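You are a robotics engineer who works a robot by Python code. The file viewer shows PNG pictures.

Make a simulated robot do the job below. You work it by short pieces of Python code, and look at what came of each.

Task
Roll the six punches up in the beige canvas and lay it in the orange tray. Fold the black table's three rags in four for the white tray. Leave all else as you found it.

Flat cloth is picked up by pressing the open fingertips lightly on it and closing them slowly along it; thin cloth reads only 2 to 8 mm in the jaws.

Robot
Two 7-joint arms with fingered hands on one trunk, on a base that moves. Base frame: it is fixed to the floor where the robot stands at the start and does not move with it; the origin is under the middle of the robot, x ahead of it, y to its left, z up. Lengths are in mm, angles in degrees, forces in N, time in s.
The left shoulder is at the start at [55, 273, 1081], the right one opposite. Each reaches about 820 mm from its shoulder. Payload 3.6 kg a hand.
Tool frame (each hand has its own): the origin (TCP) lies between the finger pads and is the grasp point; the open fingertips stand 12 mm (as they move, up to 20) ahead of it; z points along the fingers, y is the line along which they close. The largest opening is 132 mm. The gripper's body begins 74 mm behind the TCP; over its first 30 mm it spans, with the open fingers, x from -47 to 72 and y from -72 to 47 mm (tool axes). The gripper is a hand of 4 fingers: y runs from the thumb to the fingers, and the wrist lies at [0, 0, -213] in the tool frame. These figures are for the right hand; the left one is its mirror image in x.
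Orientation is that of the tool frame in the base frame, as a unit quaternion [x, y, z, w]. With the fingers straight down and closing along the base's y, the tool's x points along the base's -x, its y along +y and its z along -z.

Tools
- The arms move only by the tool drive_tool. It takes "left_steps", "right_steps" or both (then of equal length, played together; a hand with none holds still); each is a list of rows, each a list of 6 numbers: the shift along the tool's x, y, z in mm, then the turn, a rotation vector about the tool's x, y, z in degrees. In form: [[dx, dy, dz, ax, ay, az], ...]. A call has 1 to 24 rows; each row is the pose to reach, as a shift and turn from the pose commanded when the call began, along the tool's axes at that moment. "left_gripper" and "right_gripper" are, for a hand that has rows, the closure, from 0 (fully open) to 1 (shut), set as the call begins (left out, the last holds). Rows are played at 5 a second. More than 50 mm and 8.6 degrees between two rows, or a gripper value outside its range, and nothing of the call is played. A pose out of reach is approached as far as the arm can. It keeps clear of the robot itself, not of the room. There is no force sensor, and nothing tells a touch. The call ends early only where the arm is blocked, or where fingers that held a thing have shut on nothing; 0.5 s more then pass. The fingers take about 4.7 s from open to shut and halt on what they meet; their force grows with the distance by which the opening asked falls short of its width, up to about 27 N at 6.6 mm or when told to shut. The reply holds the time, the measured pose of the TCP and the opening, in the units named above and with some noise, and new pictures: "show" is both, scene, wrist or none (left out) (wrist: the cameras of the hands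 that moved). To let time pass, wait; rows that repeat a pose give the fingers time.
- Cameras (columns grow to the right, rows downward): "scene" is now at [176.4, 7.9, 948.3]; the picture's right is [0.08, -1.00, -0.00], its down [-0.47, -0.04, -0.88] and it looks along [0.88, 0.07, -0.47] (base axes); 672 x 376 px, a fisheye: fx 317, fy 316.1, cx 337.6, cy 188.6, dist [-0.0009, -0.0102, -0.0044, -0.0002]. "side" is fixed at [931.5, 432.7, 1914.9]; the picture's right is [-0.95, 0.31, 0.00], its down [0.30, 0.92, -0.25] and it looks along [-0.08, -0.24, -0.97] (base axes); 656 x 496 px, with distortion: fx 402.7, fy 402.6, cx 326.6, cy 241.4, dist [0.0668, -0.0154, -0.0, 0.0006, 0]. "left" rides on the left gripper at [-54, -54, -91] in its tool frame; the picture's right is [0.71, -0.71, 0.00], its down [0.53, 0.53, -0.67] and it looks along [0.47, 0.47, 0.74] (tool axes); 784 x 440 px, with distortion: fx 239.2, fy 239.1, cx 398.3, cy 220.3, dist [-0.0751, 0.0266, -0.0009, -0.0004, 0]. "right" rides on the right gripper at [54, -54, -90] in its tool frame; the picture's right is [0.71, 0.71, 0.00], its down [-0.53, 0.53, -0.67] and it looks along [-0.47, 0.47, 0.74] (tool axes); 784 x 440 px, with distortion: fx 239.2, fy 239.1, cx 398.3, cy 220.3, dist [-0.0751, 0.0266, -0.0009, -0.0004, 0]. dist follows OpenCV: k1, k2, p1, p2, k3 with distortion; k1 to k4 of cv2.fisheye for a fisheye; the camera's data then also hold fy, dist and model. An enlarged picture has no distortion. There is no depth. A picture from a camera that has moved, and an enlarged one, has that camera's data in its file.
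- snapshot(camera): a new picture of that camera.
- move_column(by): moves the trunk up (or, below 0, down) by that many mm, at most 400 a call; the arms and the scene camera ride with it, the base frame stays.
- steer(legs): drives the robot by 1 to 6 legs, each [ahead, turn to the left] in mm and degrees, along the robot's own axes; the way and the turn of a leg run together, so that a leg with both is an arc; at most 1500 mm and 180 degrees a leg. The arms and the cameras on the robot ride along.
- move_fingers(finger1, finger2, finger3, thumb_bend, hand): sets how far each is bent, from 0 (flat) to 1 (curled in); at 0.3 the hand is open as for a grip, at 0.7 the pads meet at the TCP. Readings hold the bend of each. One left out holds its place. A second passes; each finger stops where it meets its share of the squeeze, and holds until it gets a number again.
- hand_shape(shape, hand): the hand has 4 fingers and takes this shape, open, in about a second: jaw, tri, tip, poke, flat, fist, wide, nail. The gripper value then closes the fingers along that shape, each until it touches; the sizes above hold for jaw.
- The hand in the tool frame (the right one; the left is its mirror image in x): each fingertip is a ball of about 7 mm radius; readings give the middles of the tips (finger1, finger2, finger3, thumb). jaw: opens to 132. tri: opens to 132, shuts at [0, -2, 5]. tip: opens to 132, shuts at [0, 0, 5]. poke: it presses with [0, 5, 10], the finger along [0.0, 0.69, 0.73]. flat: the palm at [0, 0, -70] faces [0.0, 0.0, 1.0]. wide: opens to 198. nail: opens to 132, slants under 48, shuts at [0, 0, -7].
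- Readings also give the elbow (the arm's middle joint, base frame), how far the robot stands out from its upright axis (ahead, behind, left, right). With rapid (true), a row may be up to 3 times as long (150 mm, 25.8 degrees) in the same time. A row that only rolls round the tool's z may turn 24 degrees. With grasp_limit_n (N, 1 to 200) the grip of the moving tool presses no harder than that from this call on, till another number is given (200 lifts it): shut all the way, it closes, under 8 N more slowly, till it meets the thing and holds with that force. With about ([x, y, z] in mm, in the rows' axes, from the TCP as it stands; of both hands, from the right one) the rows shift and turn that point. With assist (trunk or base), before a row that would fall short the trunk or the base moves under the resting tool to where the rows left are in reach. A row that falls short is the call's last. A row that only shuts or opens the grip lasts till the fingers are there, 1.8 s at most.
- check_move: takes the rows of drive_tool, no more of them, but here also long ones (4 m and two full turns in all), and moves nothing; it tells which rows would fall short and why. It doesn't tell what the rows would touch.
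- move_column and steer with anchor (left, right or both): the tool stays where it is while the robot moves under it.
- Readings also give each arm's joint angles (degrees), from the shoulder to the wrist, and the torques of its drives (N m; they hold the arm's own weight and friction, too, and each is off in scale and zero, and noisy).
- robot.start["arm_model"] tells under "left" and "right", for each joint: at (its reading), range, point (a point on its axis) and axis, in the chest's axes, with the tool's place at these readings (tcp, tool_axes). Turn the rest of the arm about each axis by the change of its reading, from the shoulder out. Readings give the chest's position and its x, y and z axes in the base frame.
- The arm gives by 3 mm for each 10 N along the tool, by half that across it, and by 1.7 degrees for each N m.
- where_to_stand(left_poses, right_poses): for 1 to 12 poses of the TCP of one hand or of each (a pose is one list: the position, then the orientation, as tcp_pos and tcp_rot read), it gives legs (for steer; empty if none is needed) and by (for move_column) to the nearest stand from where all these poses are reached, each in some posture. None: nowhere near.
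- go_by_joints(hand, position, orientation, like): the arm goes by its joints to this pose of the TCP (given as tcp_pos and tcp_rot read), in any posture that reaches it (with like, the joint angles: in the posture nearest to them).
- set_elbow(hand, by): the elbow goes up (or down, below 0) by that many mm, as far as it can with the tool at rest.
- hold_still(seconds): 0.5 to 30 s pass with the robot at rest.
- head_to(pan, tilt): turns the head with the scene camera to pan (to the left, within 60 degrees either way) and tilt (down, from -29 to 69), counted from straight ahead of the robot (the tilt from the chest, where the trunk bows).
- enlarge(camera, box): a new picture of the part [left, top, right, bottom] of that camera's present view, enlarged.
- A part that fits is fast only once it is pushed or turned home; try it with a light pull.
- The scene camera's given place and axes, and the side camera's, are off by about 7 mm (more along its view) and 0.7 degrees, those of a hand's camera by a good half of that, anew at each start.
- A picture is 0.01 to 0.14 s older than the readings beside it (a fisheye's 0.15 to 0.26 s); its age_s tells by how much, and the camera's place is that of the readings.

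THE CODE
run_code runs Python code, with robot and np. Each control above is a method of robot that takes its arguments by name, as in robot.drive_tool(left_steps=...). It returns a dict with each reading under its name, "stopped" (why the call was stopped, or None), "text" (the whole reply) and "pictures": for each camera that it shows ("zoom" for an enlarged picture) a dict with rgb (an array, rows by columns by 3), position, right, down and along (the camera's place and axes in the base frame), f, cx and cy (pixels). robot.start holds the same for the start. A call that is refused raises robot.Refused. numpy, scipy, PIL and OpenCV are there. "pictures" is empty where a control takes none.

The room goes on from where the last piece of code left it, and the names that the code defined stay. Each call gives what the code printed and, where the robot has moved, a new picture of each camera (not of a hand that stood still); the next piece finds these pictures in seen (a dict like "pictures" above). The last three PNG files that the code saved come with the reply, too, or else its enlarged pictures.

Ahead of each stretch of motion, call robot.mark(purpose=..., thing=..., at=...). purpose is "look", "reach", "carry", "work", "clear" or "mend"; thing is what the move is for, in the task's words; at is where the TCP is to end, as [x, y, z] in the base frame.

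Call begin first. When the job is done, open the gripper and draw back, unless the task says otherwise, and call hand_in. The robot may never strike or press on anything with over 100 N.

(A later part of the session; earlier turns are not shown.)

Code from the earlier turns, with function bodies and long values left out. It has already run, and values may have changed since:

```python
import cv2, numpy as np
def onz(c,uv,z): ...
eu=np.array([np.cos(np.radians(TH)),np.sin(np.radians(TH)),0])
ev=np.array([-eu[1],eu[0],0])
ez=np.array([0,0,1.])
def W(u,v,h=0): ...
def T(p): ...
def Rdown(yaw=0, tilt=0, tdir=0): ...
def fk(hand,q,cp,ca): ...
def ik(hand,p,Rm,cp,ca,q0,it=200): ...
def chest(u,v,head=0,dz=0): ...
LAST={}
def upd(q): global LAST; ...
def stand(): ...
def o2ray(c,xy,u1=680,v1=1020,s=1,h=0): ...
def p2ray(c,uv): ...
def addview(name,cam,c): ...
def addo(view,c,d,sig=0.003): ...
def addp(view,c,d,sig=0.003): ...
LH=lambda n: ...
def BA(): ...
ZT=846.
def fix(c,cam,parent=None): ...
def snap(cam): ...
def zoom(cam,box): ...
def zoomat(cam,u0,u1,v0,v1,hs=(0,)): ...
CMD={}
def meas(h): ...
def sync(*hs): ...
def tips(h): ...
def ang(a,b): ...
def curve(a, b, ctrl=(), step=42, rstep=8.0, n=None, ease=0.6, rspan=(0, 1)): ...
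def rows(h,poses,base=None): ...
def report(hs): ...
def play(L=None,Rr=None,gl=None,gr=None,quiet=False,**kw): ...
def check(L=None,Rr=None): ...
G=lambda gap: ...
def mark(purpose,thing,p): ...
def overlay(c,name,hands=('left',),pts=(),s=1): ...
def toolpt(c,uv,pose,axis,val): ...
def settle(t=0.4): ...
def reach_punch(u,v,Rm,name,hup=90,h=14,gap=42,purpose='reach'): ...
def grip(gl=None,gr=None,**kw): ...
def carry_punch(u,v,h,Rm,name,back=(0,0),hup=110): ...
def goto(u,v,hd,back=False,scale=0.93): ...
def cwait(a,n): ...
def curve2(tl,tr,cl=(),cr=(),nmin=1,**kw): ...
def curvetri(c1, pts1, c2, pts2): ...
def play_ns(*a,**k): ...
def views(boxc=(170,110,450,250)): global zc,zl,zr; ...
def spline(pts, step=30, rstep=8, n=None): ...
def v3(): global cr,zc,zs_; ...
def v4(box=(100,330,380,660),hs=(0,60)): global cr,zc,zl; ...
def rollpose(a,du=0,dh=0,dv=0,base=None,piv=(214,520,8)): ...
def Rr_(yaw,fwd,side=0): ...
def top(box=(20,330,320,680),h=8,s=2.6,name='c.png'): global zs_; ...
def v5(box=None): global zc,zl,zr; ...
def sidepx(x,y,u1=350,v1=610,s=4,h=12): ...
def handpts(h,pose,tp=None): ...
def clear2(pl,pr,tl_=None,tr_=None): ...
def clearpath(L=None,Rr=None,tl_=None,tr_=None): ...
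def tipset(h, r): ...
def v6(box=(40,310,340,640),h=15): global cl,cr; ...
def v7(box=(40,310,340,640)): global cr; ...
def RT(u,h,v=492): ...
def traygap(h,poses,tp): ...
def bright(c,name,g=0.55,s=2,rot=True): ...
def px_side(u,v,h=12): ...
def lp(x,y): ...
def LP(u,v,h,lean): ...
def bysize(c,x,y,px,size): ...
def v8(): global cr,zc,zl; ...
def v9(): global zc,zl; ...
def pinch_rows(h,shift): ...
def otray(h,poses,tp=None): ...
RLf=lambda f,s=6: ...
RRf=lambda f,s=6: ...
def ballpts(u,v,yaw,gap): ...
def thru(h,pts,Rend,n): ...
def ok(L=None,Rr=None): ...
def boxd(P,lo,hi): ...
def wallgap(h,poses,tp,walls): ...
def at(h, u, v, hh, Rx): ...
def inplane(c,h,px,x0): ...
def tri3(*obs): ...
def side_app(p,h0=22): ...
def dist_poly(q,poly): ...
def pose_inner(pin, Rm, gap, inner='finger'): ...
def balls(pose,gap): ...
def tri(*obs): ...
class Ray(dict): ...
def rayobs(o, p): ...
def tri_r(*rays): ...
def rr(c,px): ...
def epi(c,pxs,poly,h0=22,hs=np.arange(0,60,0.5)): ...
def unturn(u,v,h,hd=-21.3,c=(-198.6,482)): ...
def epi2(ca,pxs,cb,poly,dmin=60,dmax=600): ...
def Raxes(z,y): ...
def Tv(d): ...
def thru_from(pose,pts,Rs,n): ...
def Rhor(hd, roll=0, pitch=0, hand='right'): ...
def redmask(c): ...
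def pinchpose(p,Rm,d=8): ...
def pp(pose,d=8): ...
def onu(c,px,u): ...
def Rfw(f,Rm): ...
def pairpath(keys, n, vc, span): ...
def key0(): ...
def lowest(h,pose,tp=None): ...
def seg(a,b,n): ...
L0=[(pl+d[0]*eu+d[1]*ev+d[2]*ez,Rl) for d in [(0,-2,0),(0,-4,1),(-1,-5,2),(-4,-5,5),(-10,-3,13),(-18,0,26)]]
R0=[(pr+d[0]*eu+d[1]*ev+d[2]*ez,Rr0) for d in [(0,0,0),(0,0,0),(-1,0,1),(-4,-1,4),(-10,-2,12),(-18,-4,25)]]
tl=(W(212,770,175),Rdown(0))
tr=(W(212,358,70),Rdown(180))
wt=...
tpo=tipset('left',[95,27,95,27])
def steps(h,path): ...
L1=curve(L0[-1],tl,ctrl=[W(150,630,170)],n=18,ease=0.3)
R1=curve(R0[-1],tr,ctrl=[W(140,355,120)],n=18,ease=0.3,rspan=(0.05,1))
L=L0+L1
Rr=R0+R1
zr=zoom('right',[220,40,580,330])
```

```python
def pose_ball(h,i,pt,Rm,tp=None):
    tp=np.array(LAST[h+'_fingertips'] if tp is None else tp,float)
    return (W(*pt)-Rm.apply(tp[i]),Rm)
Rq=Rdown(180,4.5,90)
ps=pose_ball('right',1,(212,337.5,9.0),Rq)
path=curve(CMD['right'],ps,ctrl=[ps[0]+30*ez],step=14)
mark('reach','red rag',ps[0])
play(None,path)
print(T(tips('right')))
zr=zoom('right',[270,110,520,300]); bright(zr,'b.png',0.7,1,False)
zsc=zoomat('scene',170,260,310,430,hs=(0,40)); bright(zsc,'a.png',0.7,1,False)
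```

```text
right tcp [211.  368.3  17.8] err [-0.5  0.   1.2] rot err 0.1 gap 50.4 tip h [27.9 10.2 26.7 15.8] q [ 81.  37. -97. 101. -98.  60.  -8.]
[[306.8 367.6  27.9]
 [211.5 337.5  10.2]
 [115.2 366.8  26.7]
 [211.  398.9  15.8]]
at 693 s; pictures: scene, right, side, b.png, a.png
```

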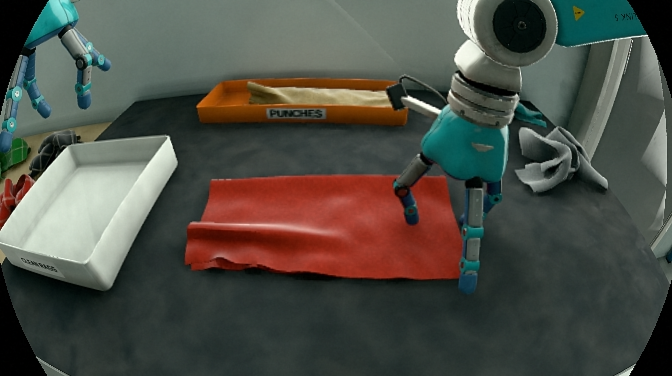

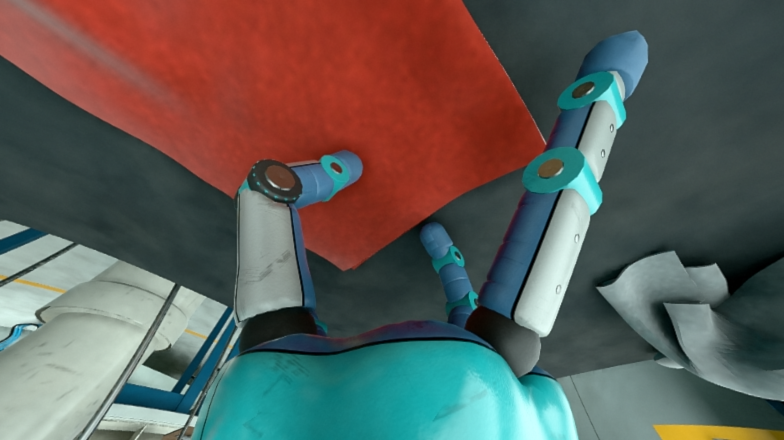

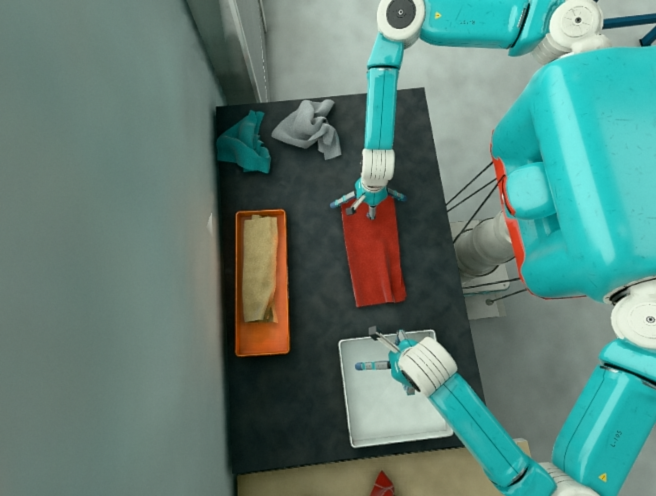

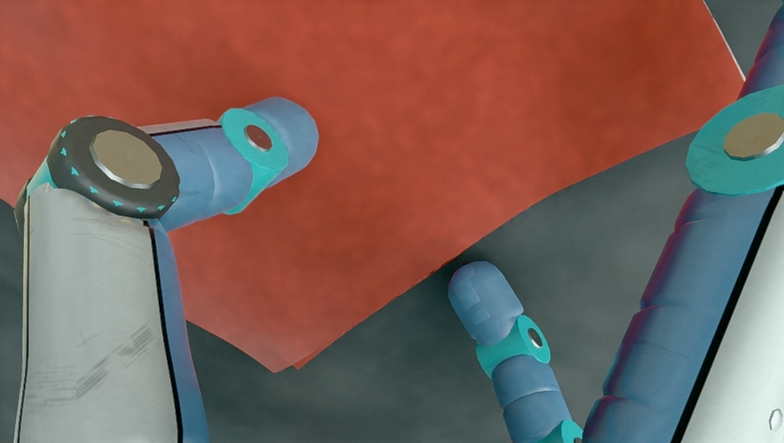

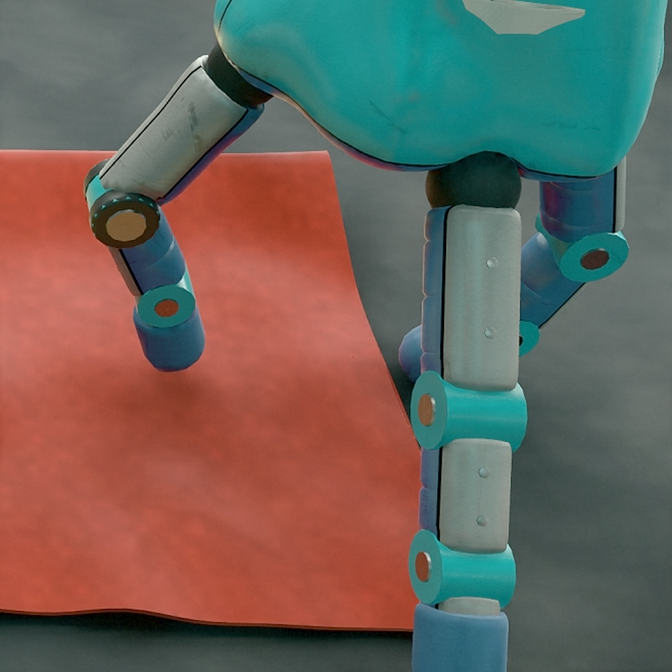

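```python
Rq2=Rdown(180,1.8,90)
ps=pose_ball('right',1,(212,337.5,8.6),Rq2)
path=[(ps[0]+ev*s,Rq2) for s in (0,1.5,4,6.5,9,11.5,14,16,17,17,17,17)]
mark('reach','red rag',path[-1][0])
play_ns(None,path,gr=1)
print(T(tips('right')),LAST['right_fingertips'])
zr=zoom('right',[270,110,520,300]); bright(zr,'b.png',0.7,1,False)
zsc=zoomat('scene',140,290,320,450,hs=(0,40)); bright(zsc,'a.png',0.7,1,False)
top((120,310,300,480),h=10,s=4,name='c.png')
```

```text
right tcp [211.8 386.2  15.9] err [0.3 0.6 1.1] rot err 0.2 gap 14.0 tip h [17.4 13.2 18.6 16.1] q [ 82.  32. -97.  98. -98.  63.  -6.]
[[300.1 385.7  17.4]
 [211.3 366.9  13.2]
 [124.2 386.2  18.6]
 [211.9 379.6  16.1]] [[88.3, 0.4, -1.5], [-0.5, 19.4, 2.0], [-87.6, 0.0, -2.7], [0.1, 6.6, -0.4]]
at 696 s; pictures: scene, right, side, b.png, a.png, c.png
```

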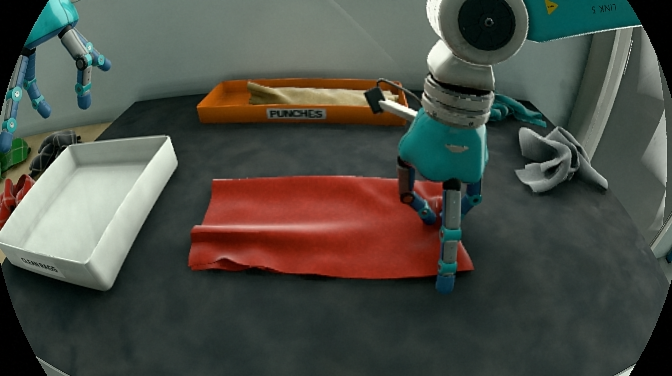

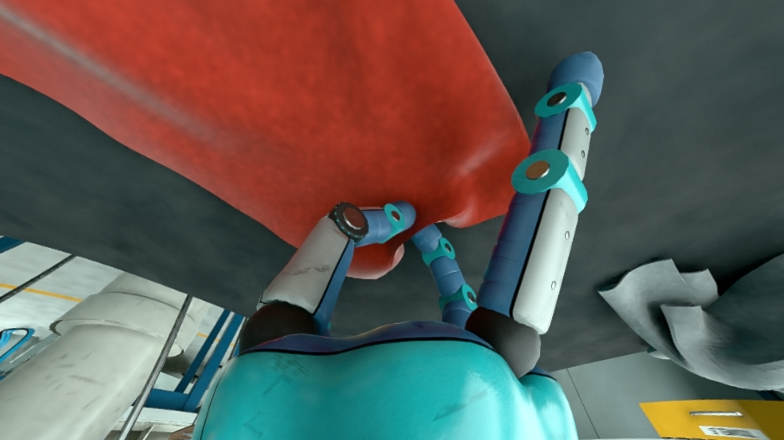

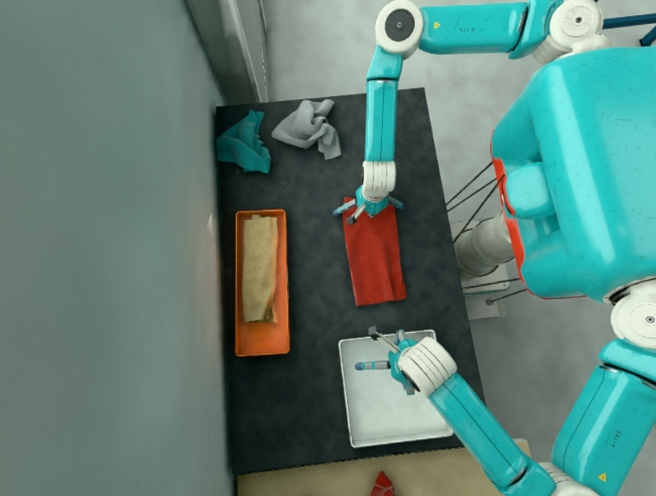

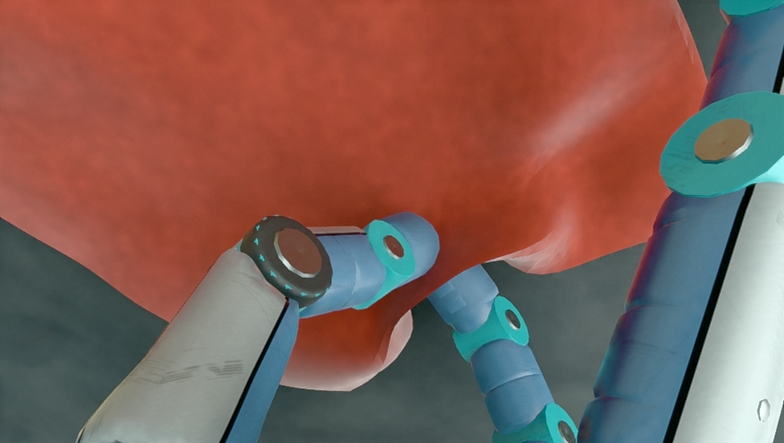

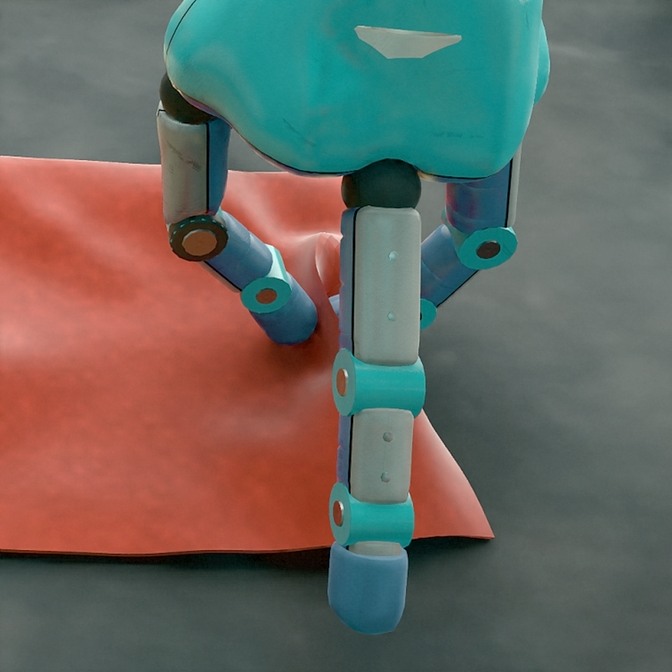

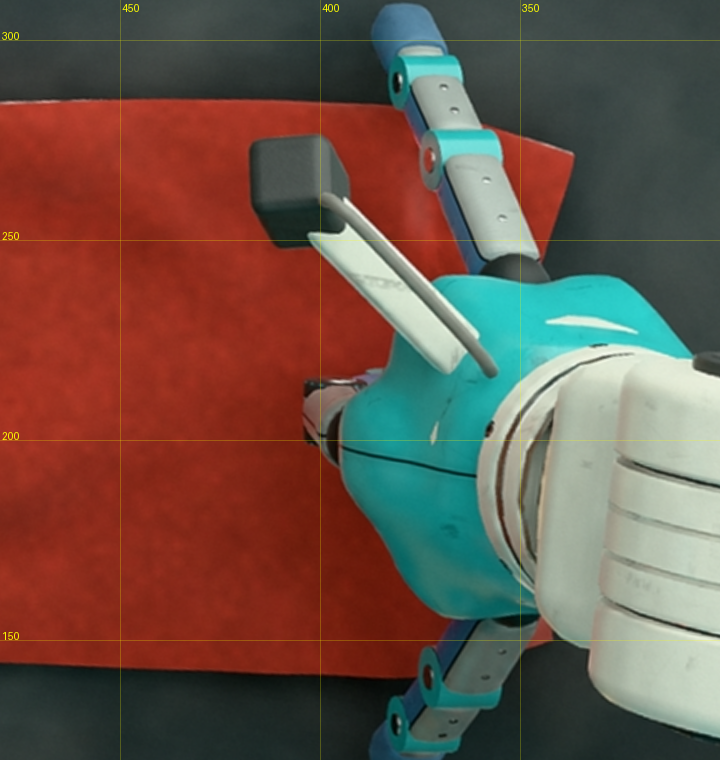

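```python
def pinch_off(h):
    tp=np.array(LAST[h+'_fingertips']); return (tp[1]+tp[3])/2
def ppath(h,pts,Rs,n):
    off=pinch_off(h); p,Rm=CMD[h]
    q=thru_from((p+Rm.apply(off),Rm),pts,Rs,n)
    return [(a-b.apply(off),b) for a,b in q]
path=ppath('right',[(212,378,35),(212,392,65),(212,413,93)],[Rdown(180,1,90),Rdown(180),Rdown(180)],7)
mark('work','red rag',W(212,600,35))
play_ns(None,path)
print(LAST['right_fingertips'])
zsc=zoomat('scene',140,290,340,520,hs=(0,110)); bright(zsc,'a.png',0.7,1,False)
zr=zoom('right',[250,60,540,330]); bright(zr,'b.png',0.7,1,False)
```

```text
right tcp [212.1 427.   94.6] err [-0.1  1.   0.8] rot err 0.3 gap 13.6 tip h [90.7 92.5 90.7 95. ] q [ 90.  29. -91.  97. -89.  72.  -5.]
[[76.2, 0.2, 3.7], [-0.5, 19.4, 2.0], [-75.8, -0.1, 4.1], [0.1, 6.6, -0.4]]
at 698 s; pictures: scene, right, side, a.png, b.png
```

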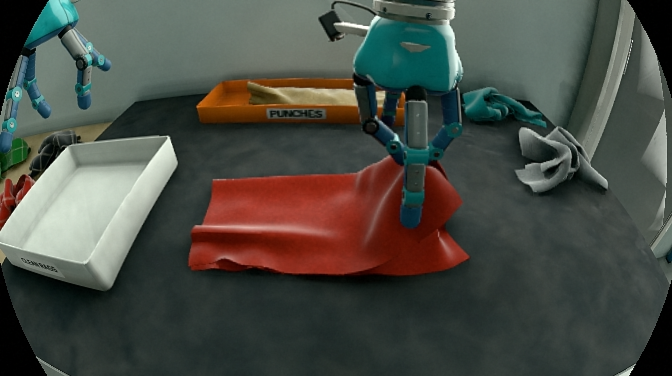

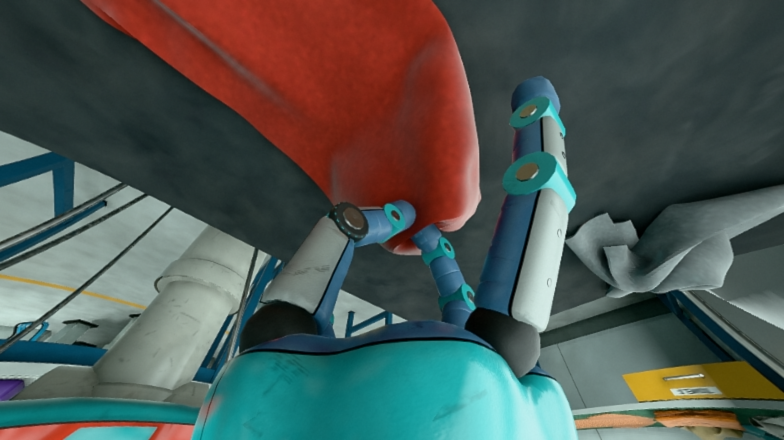

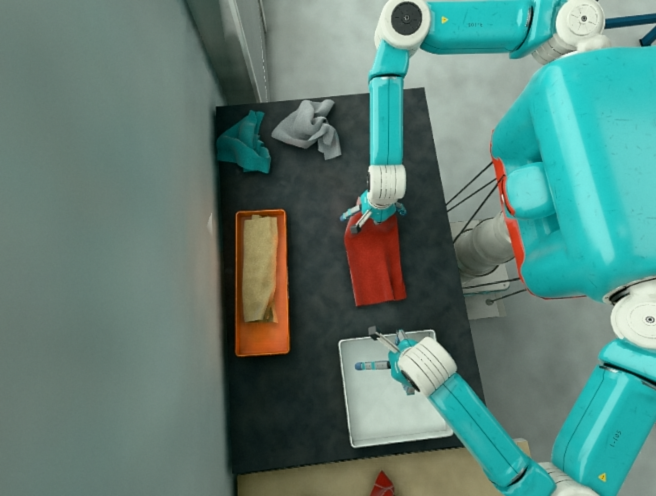

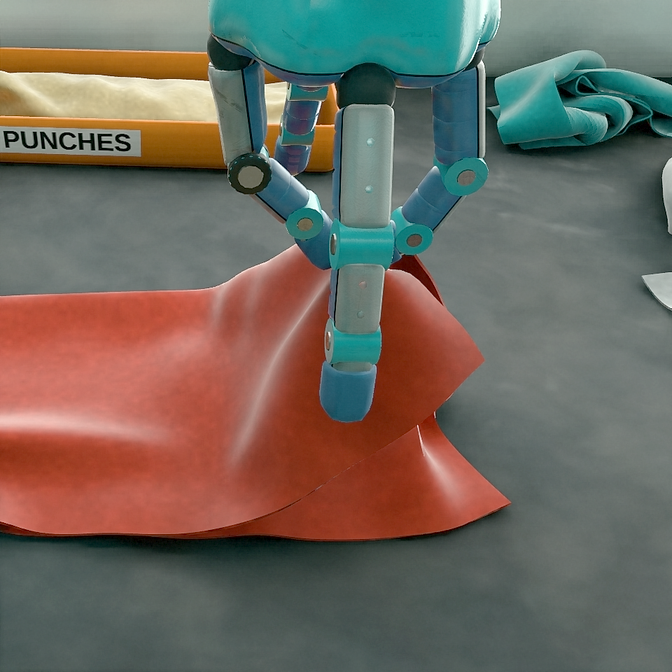

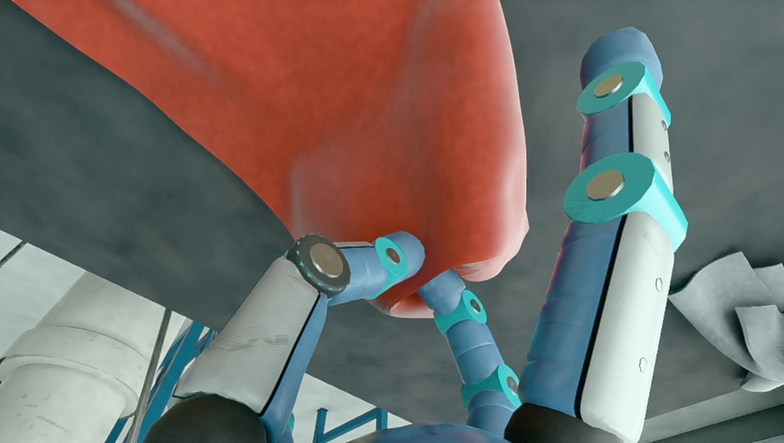

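```python
top((110,320,300,560),h=30,s=3.8,name='c.png')
zl=zoom('left',[480,0,700,120]); bright(zl,'b.png',0.7,1,False)
print(T(onz(zsc,(510,503),ZT+4)))
```

```text
[162.2 339.9   4. ]
at 698 s; pictures: c.png, b.png
```

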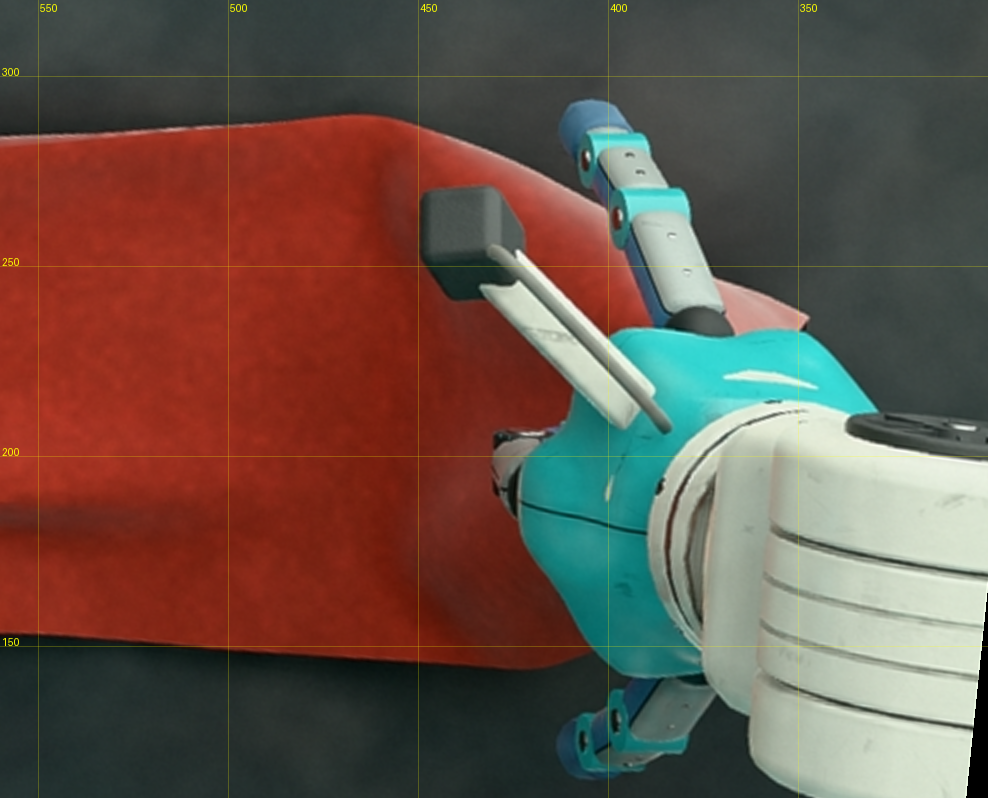

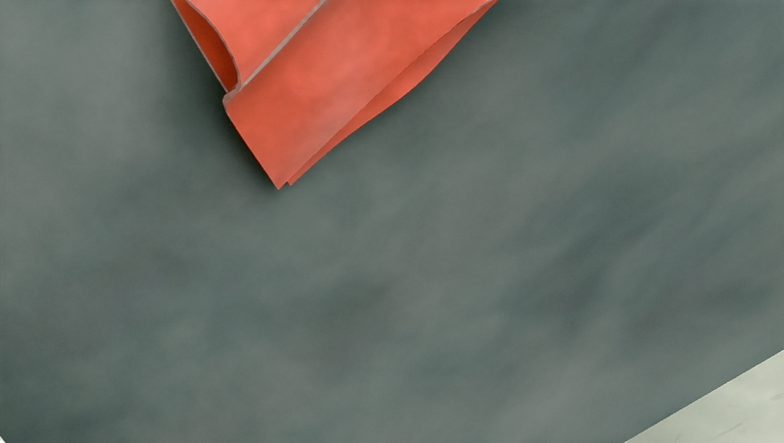

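```python
path=ppath('right',[(212,390,64),(212,373,36),(212,364,19)],[Rdown(180),Rdown(180),Rdown(180)],8)
mark('mend','red rag',path[-1][0])
play_ns(None,path)
zsc=zoomat('scene',140,290,320,520,hs=(0,60)); bright(zsc,'a.png',0.7,1,False)
top((110,320,300,660),h=10,s=2.7,name='c.png')
```

```text
right tcp [212.5 376.8  20. ] err [ 0.3 -0.2  0.2] rot err 0.3 gap 13.6 tip h [16.1 17.9 16.6 20.4] q [ 82.  33. -96.  98. -98.  65.  -7.]
at 700 s; pictures: scene, right, side, a.png, c.png
```

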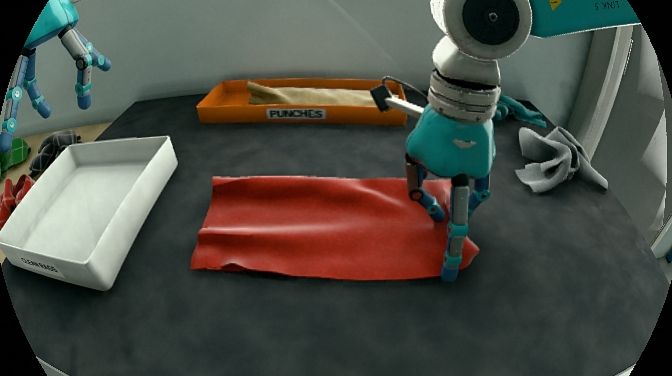

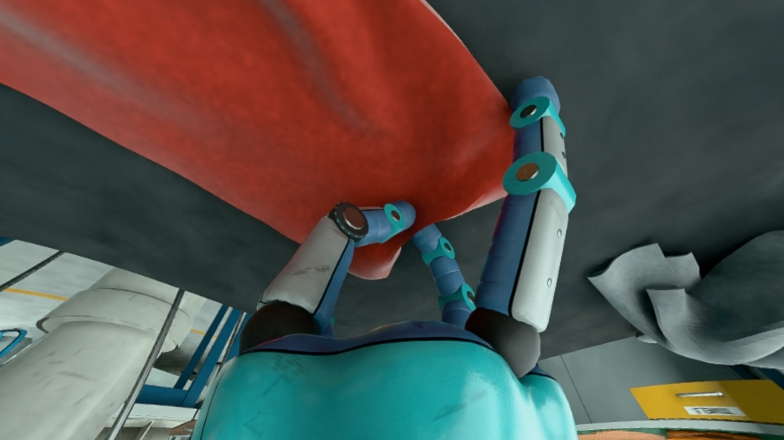

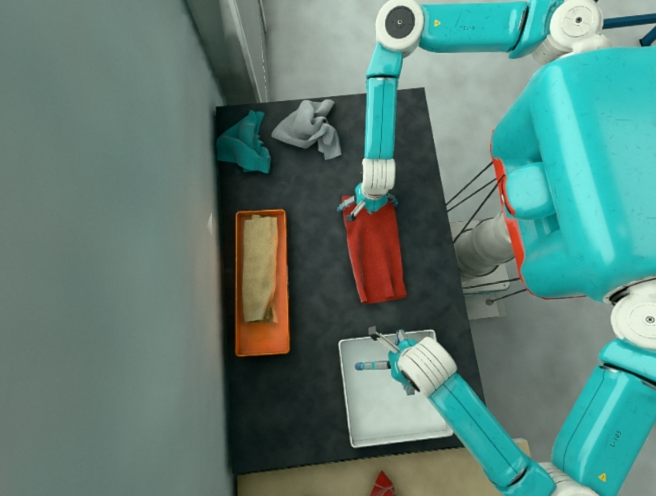

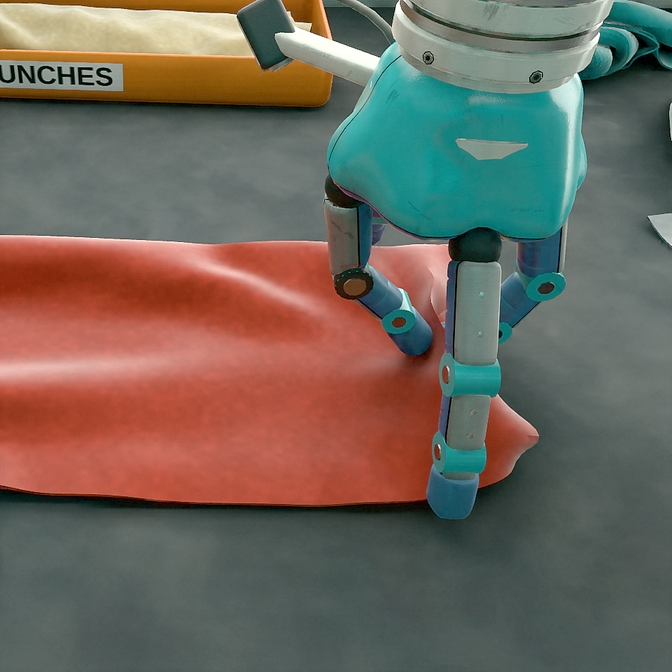

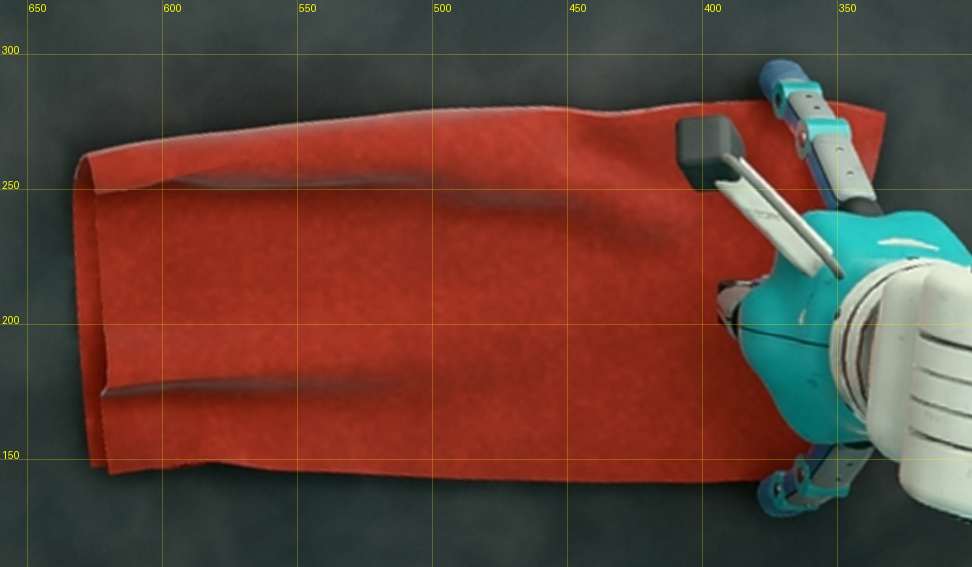

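```python
tpL=tipset('left',[95,27,95,27]); tpLc=tipset('left',[80,7,80,7]); tpR=tipset('right',[96,27,96,27])
Rs=Rdown(180,48,90)
for uR in (250,215):
    pr=pose_ball('right',1,(uR,368,11),Rs,tpR)
    for vL,ln,hl in [(455,20,85),(455,10,85),(470,20,85)]:
        pl=pinchpose((245,vL,hl),Rdown(90,ln,-90))
        print(uR,vL,ln,clearpath([pl],[pr],tpLc,tpR),lowest('left',pl,tpLc),lowest('right',pr,tpR))
P,r=handpts('right',pr,tpR); Q=np.array([T(p) for p in P]); print(np.round(Q[:,2]-r,0).min(), np.argmin(Q[:,2]-r))
print([T(pr[0]+Rs.apply(k)).round(0) for k in [(0,42,-13),(0,52,-38),(0,35,-74),(0,47,-85)]])
```

```text
250 455 20 [3] [ 64.  88. 118.  88.] [41. 11. 41. 51.]
250 455 10 [-9] [ 78.  88. 105.  88.] [41. 11. 41. 51.]
250 470 20 [9] [ 64.  88. 118.  88.] [41. 11. 41. 51.]
215 455 20 [18] [ 64.  88. 118.  88.] [41. 11. 41. 51.]
215 455 10 [13] [ 78.  88. 105.  88.] [41. 11. 41. 51.]
215 470 20 [22] [ 64.  88. 118.  88.] [41. 11. 41. 51.]
4.0 25
[array([215., 344.,  13.]), array([215., 319.,  22.]), array([215., 303.,  59.]), array([215., 287.,  57.])]
at 700 s; pictures: none, as the robot has not moved
```

```python
for hd in (90,70,55):
    Rs=Rdown(90+hd,45,hd)
    for vL,ln,hl in [(455,25,85),(475,25,85),(475,35,95)]:
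        pl=pinchpose((245,vL,hl),Rdown(90,ln,-90))
        print(hd,vL,ln,[clearpath([pl],[pose_ball('right',1,(uR,368,11),Rs,tpR)],tpLc,tpR)[0] for uR in (255,235,212)],lowest('left',pl,tpLc))
```

```text
90 455 25 [10, 10, 18] [ 57.  87. 125.  87.]
90 475 25 [18, 18, 30] [ 57.  87. 125.  87.]
90 475 35 [40, 40, 37] [ 54.  97. 146.  97.]
70 455 25 [10, 9, 22] [ 57.  87. 125.  87.]
70 475 25 [21, 17, 25] [ 57.  87. 125.  87.]
70 475 35 [42, 40, 45] [ 54.  97. 146.  97.]
55 455 25 [11, 9, 19] [ 57.  87. 125.  87.]
55 475 25 [24, 19, 22] [ 57.  87. 125.  87.]
55 475 35 [44, 41, 44] [ 54.  97. 146.  97.]
at 700 s; pictures: none, as the robot has not moved
```

```python
Rs=Rdown(170,45,80)
pr,Rr0=CMD['right']
R0=[(pr+d[0]*eu+d[1]*ev+d[2]*ez,Rr0) for d in [(0,0,0),(0,-1,1),(0,-3,4),(0,-6,12),(0,-10,25)]]
tr=(W(232,290,62),Rs); tl=(W(258,475,60),Rdown(90,2,180))
R1=curve(R0[-1],tr,ctrl=[W(215,345,85)],n=13,ease=0.3)
L=curve(CMD['left'],tl,ctrl=[W(250,520,150)],n=18)
Rr=R0+R1
print(steps('left',L),steps('right',Rr),clearpath(L,Rr),ok(L,Rr)[:50])
mark('reach','red rag',tl[0])
play_ns(L,Rr,gl=G(44),gr=G(40))
top((110,320,300,660),h=10,s=2.7,name='c.png')
zl=zoom('left',[250,60,560,330]); bright(zl,'b.png',0.7,1,False)
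```

```text
(np.float64(20.3), np.float64(5.5)) (np.float64(13.6), np.float64(3.7)) [253, 237, 221, 204, 188, 179, 171, 166, 159, 137, 118, 101, 86, 75, 67, 63, 64, 70] every row is in reach
left fingertips at the last 
left tcp [258.6 475.3  60.4] err [0.6 0.3 0.4] rot err 0.3 gap 44.4 tip h [65.5 57.1 65.4 54.5] q [  71.   15.  -67.   75. -108.   91.   70.]
right tcp [231.9 289.8  62.6] err [-0.1 -0.2  0.6] rot err 0.1 gap 41.2 tip h [65.3 40.5 67.6 78.4] q [ 56.  68. -79. 108. -70.  30. -49.]
at 704 s; pictures: scene, right, left, side, c.png, b.png
```

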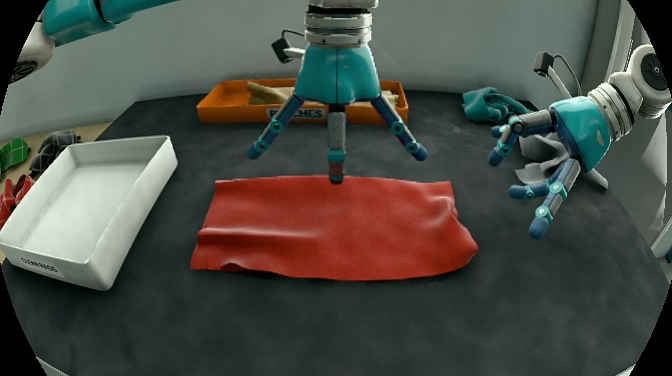

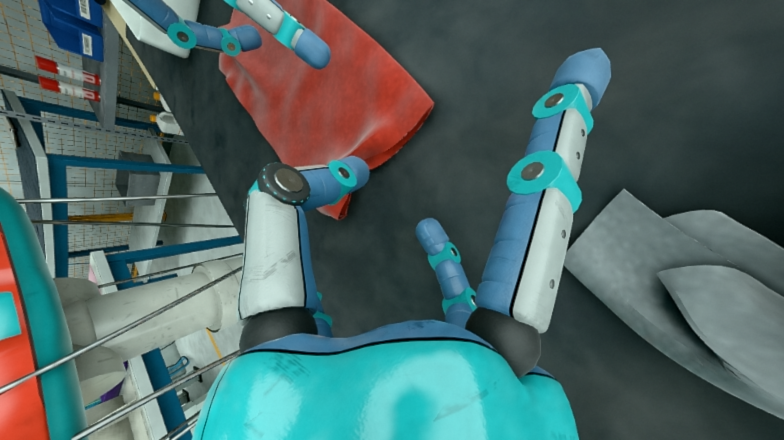

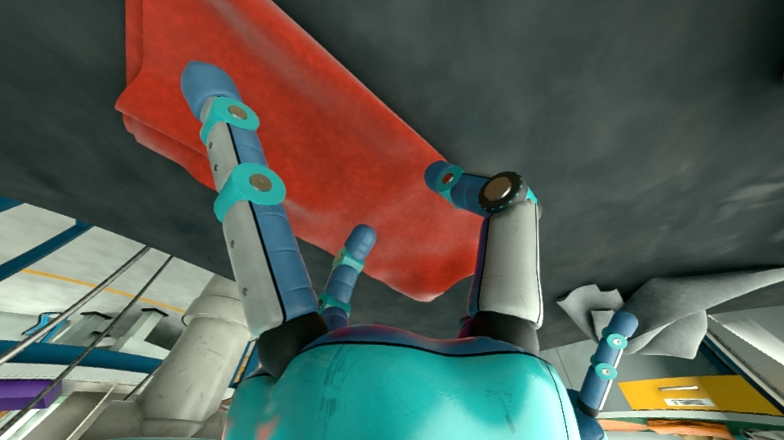

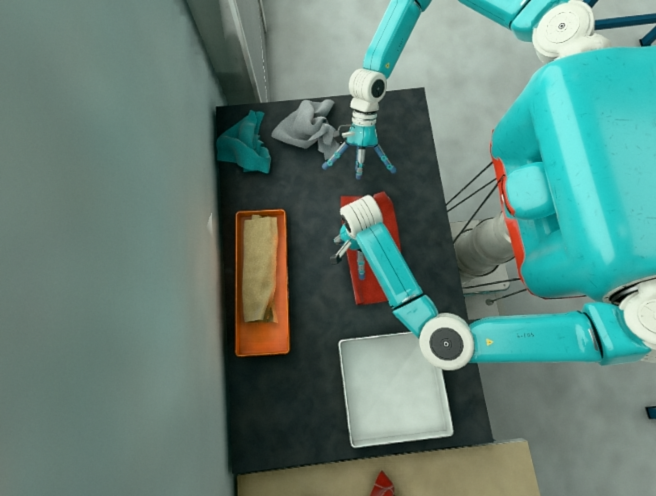

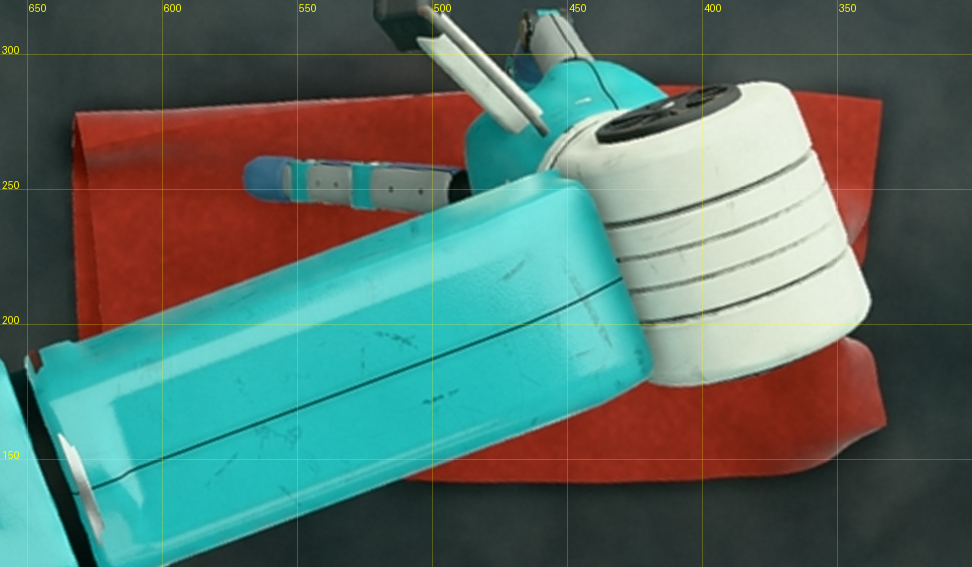

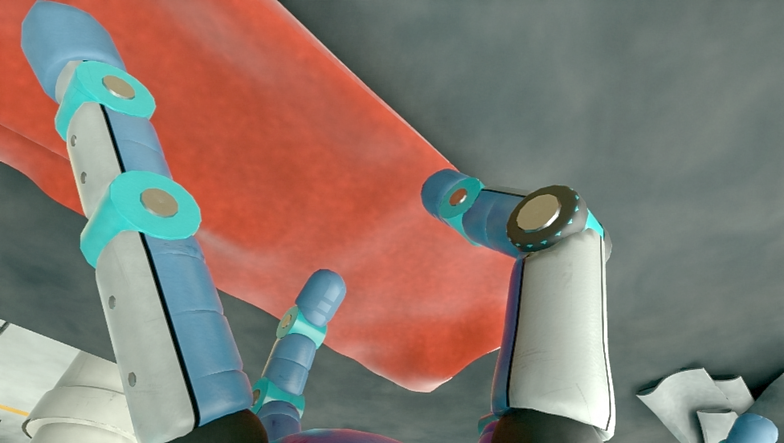

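```python
for px in [(330,48),(400,115),(450,162)]: print(T(onz(zl,px,ZT+10)),T(onz(zl,px,ZT+15)))
zr=zoom('right',[280,70,460,240]); bright(zr,'a.png',0.7,1,False)
zsc=zoomat('scene',140,290,320,420,hs=(0,30)); bright(zsc,'b.png',0.7,1,False)
print(LAST['left_fingertips'])
```

```text
[279.1 521.6  10. ] [280.5 521.9  15. ]
[280.5 488.6  10. ] [281.8 490.1  15. ]
[281.9 460.1  10. ] [283.2 462.6  15. ]
[[-92.6, 0.2, -4.9], [0.4, 29.3, 4.4], [92.0, 0.2, -5.2], [-0.2, -28.1, 4.9]]
at 704 s; pictures: a.png, b.png
```

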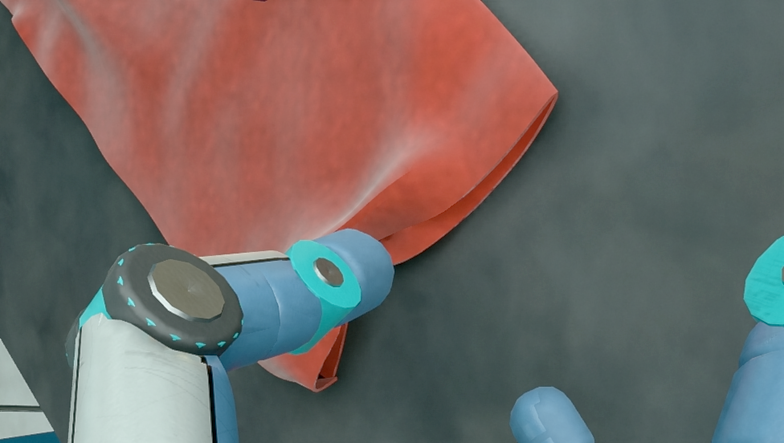

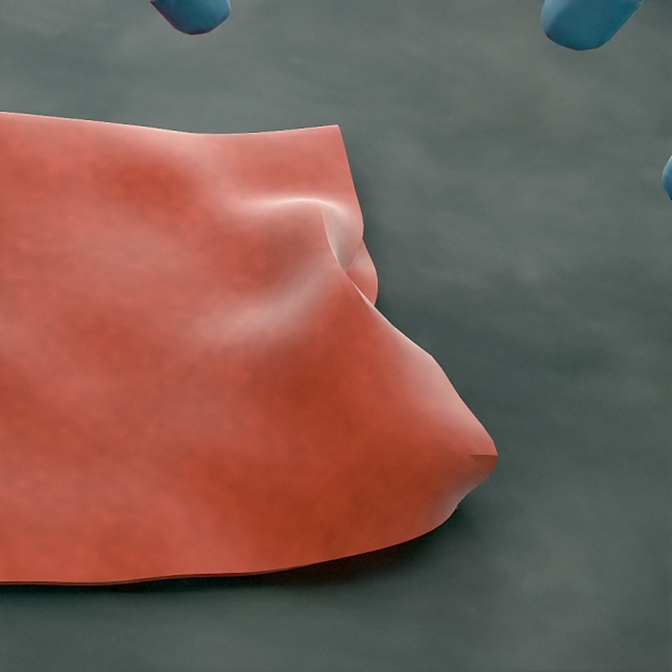

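```python
Rq=Rdown(90,2.5,180)
ps=pose_ball('left',3,(292,475,10.0),Rq)
path=curve(CMD['left'],ps,ctrl=[ps[0]+25*ez],step=14)
mark('reach','red rag',ps[0])
play(path,None); print(T(tips('left')))
path=[(ps[0]-eu*s,Rq) for s in (1.5,4,6.5,9,11.5,14,16,17,17,17,17)]
play_ns(path,None,gl=1)
print(T(tips('left')),LAST['left_fingertips'])
zl=zoom('left',[270,100,530,310]); bright(zl,'b.png',0.7,1,False)
zr=zoom('right',[180,0,460,240]); bright(zr,'a.png',0.7,1,False)
```

```text
left tcp [265.8 475.7  17.4] err [1.7 0.9 1.3] rot err 0.8 gap 44.8 tip h [22.4 14.  22.5 11.6] q [  68.   12.  -69.   69. -111.   86.   67.]
[[265.  568.3  22.4]
 [236.4 475.1  14. ]
 [266.5 383.7  22.5]
 [293.7 476.2  11.6]]
left tcp [248.7 474.4  18.3] err [ 1.6 -0.4  2.2] rot err 0.4 gap 0.0 tip h [20.2 12.9 20.7 12.5] q [  67.   14.  -70.   74. -111.   87.   70.]
[[248.1 561.6  20.2]
 [240.2 473.8  12.9]
 [249.  387.2  20.7]
 [253.4 474.3  12.5]] [[-87.2, 0.4, -1.9], [0.6, 8.3, 5.7], [87.2, 0.1, -2.4], [0.1, -4.9, 5.6]]
at 708 s; pictures: scene, left, side, b.png, a.png
```

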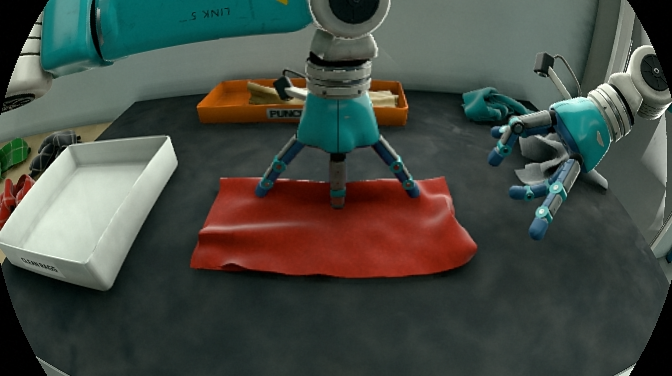

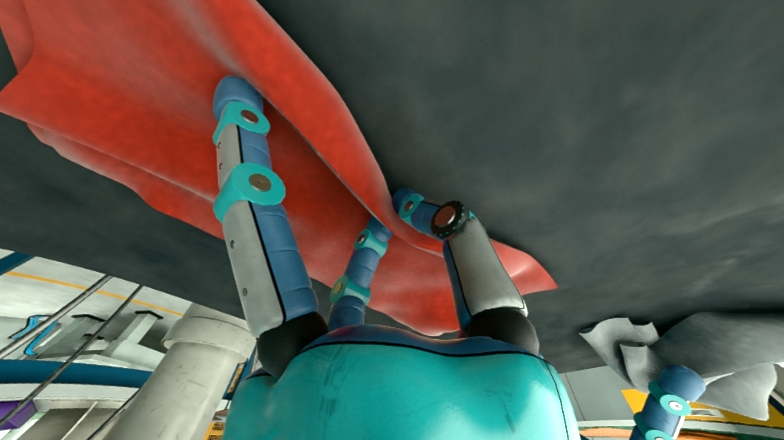

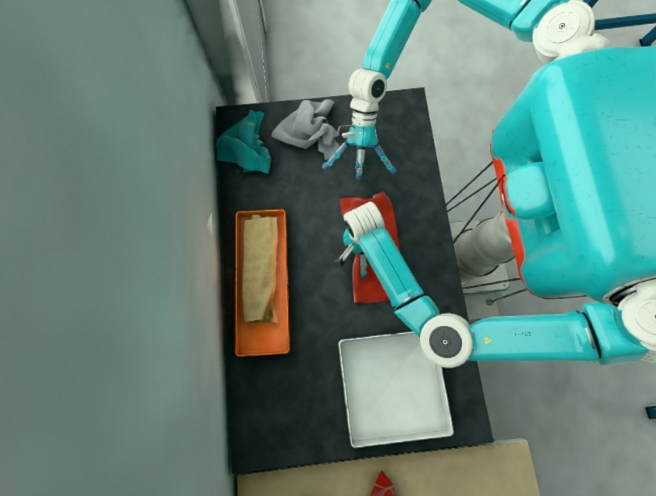

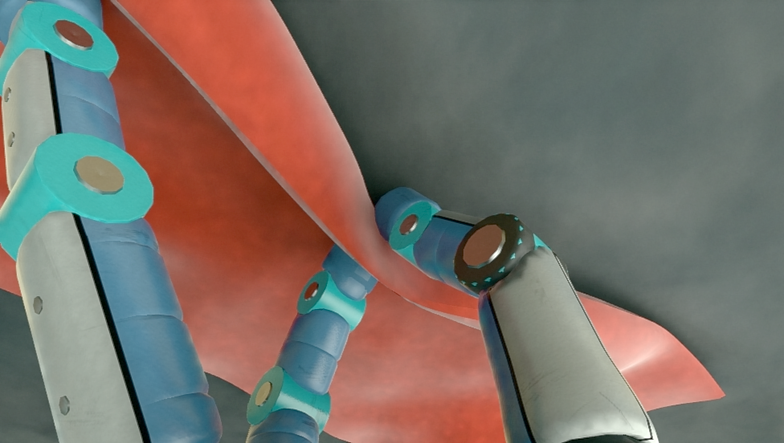

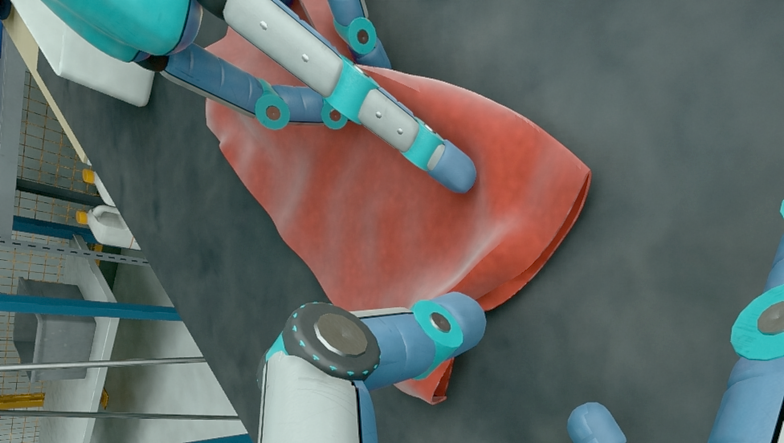

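```python
path=ppath('left',[(246,476,45),(244,482,80),(242,490,105)],[Rdown(90,8,-90),Rdown(90,22,-90),Rdown(90,35,-90)],10)
print([lowest('left',p).min() for p in path],clearpath(path,[CMD['right']]*10))
mark('work','red rag',path[-1][0])
play_ns(path,None)
zr=zoom('right',[120,0,480,260]); bright(zr,'a.png',0.7,1,False)
zsc=zoomat('scene',140,290,320,640,hs=(0,170)); bright(zsc,'b.png',0.7,1,False)
top((110,330,280,660),h=50,s=2.5,name='c.png')
```

```text
[np.float64(20.0), np.float64(30.0), np.float64(37.0), np.float64(42.0), np.float64(46.0), np.float64(49.0), np.float64(53.0), np.float64(56.0), np.float64(58.0), np.float64(61.0)] [74, 69, 66, 66, 69, 73, 78, 85, 95, 107]
left tcp [244.8 493.8 109.8] err [1.1 0.3 0.4] rot err 0.2 gap 0.0 tip h [ 63.  105.5 150.1 105.3] q [  54.   34.  -50.  100. -102.   71.   64.]
at 711 s; pictures: scene, left, side, a.png, b.png, c.png
```

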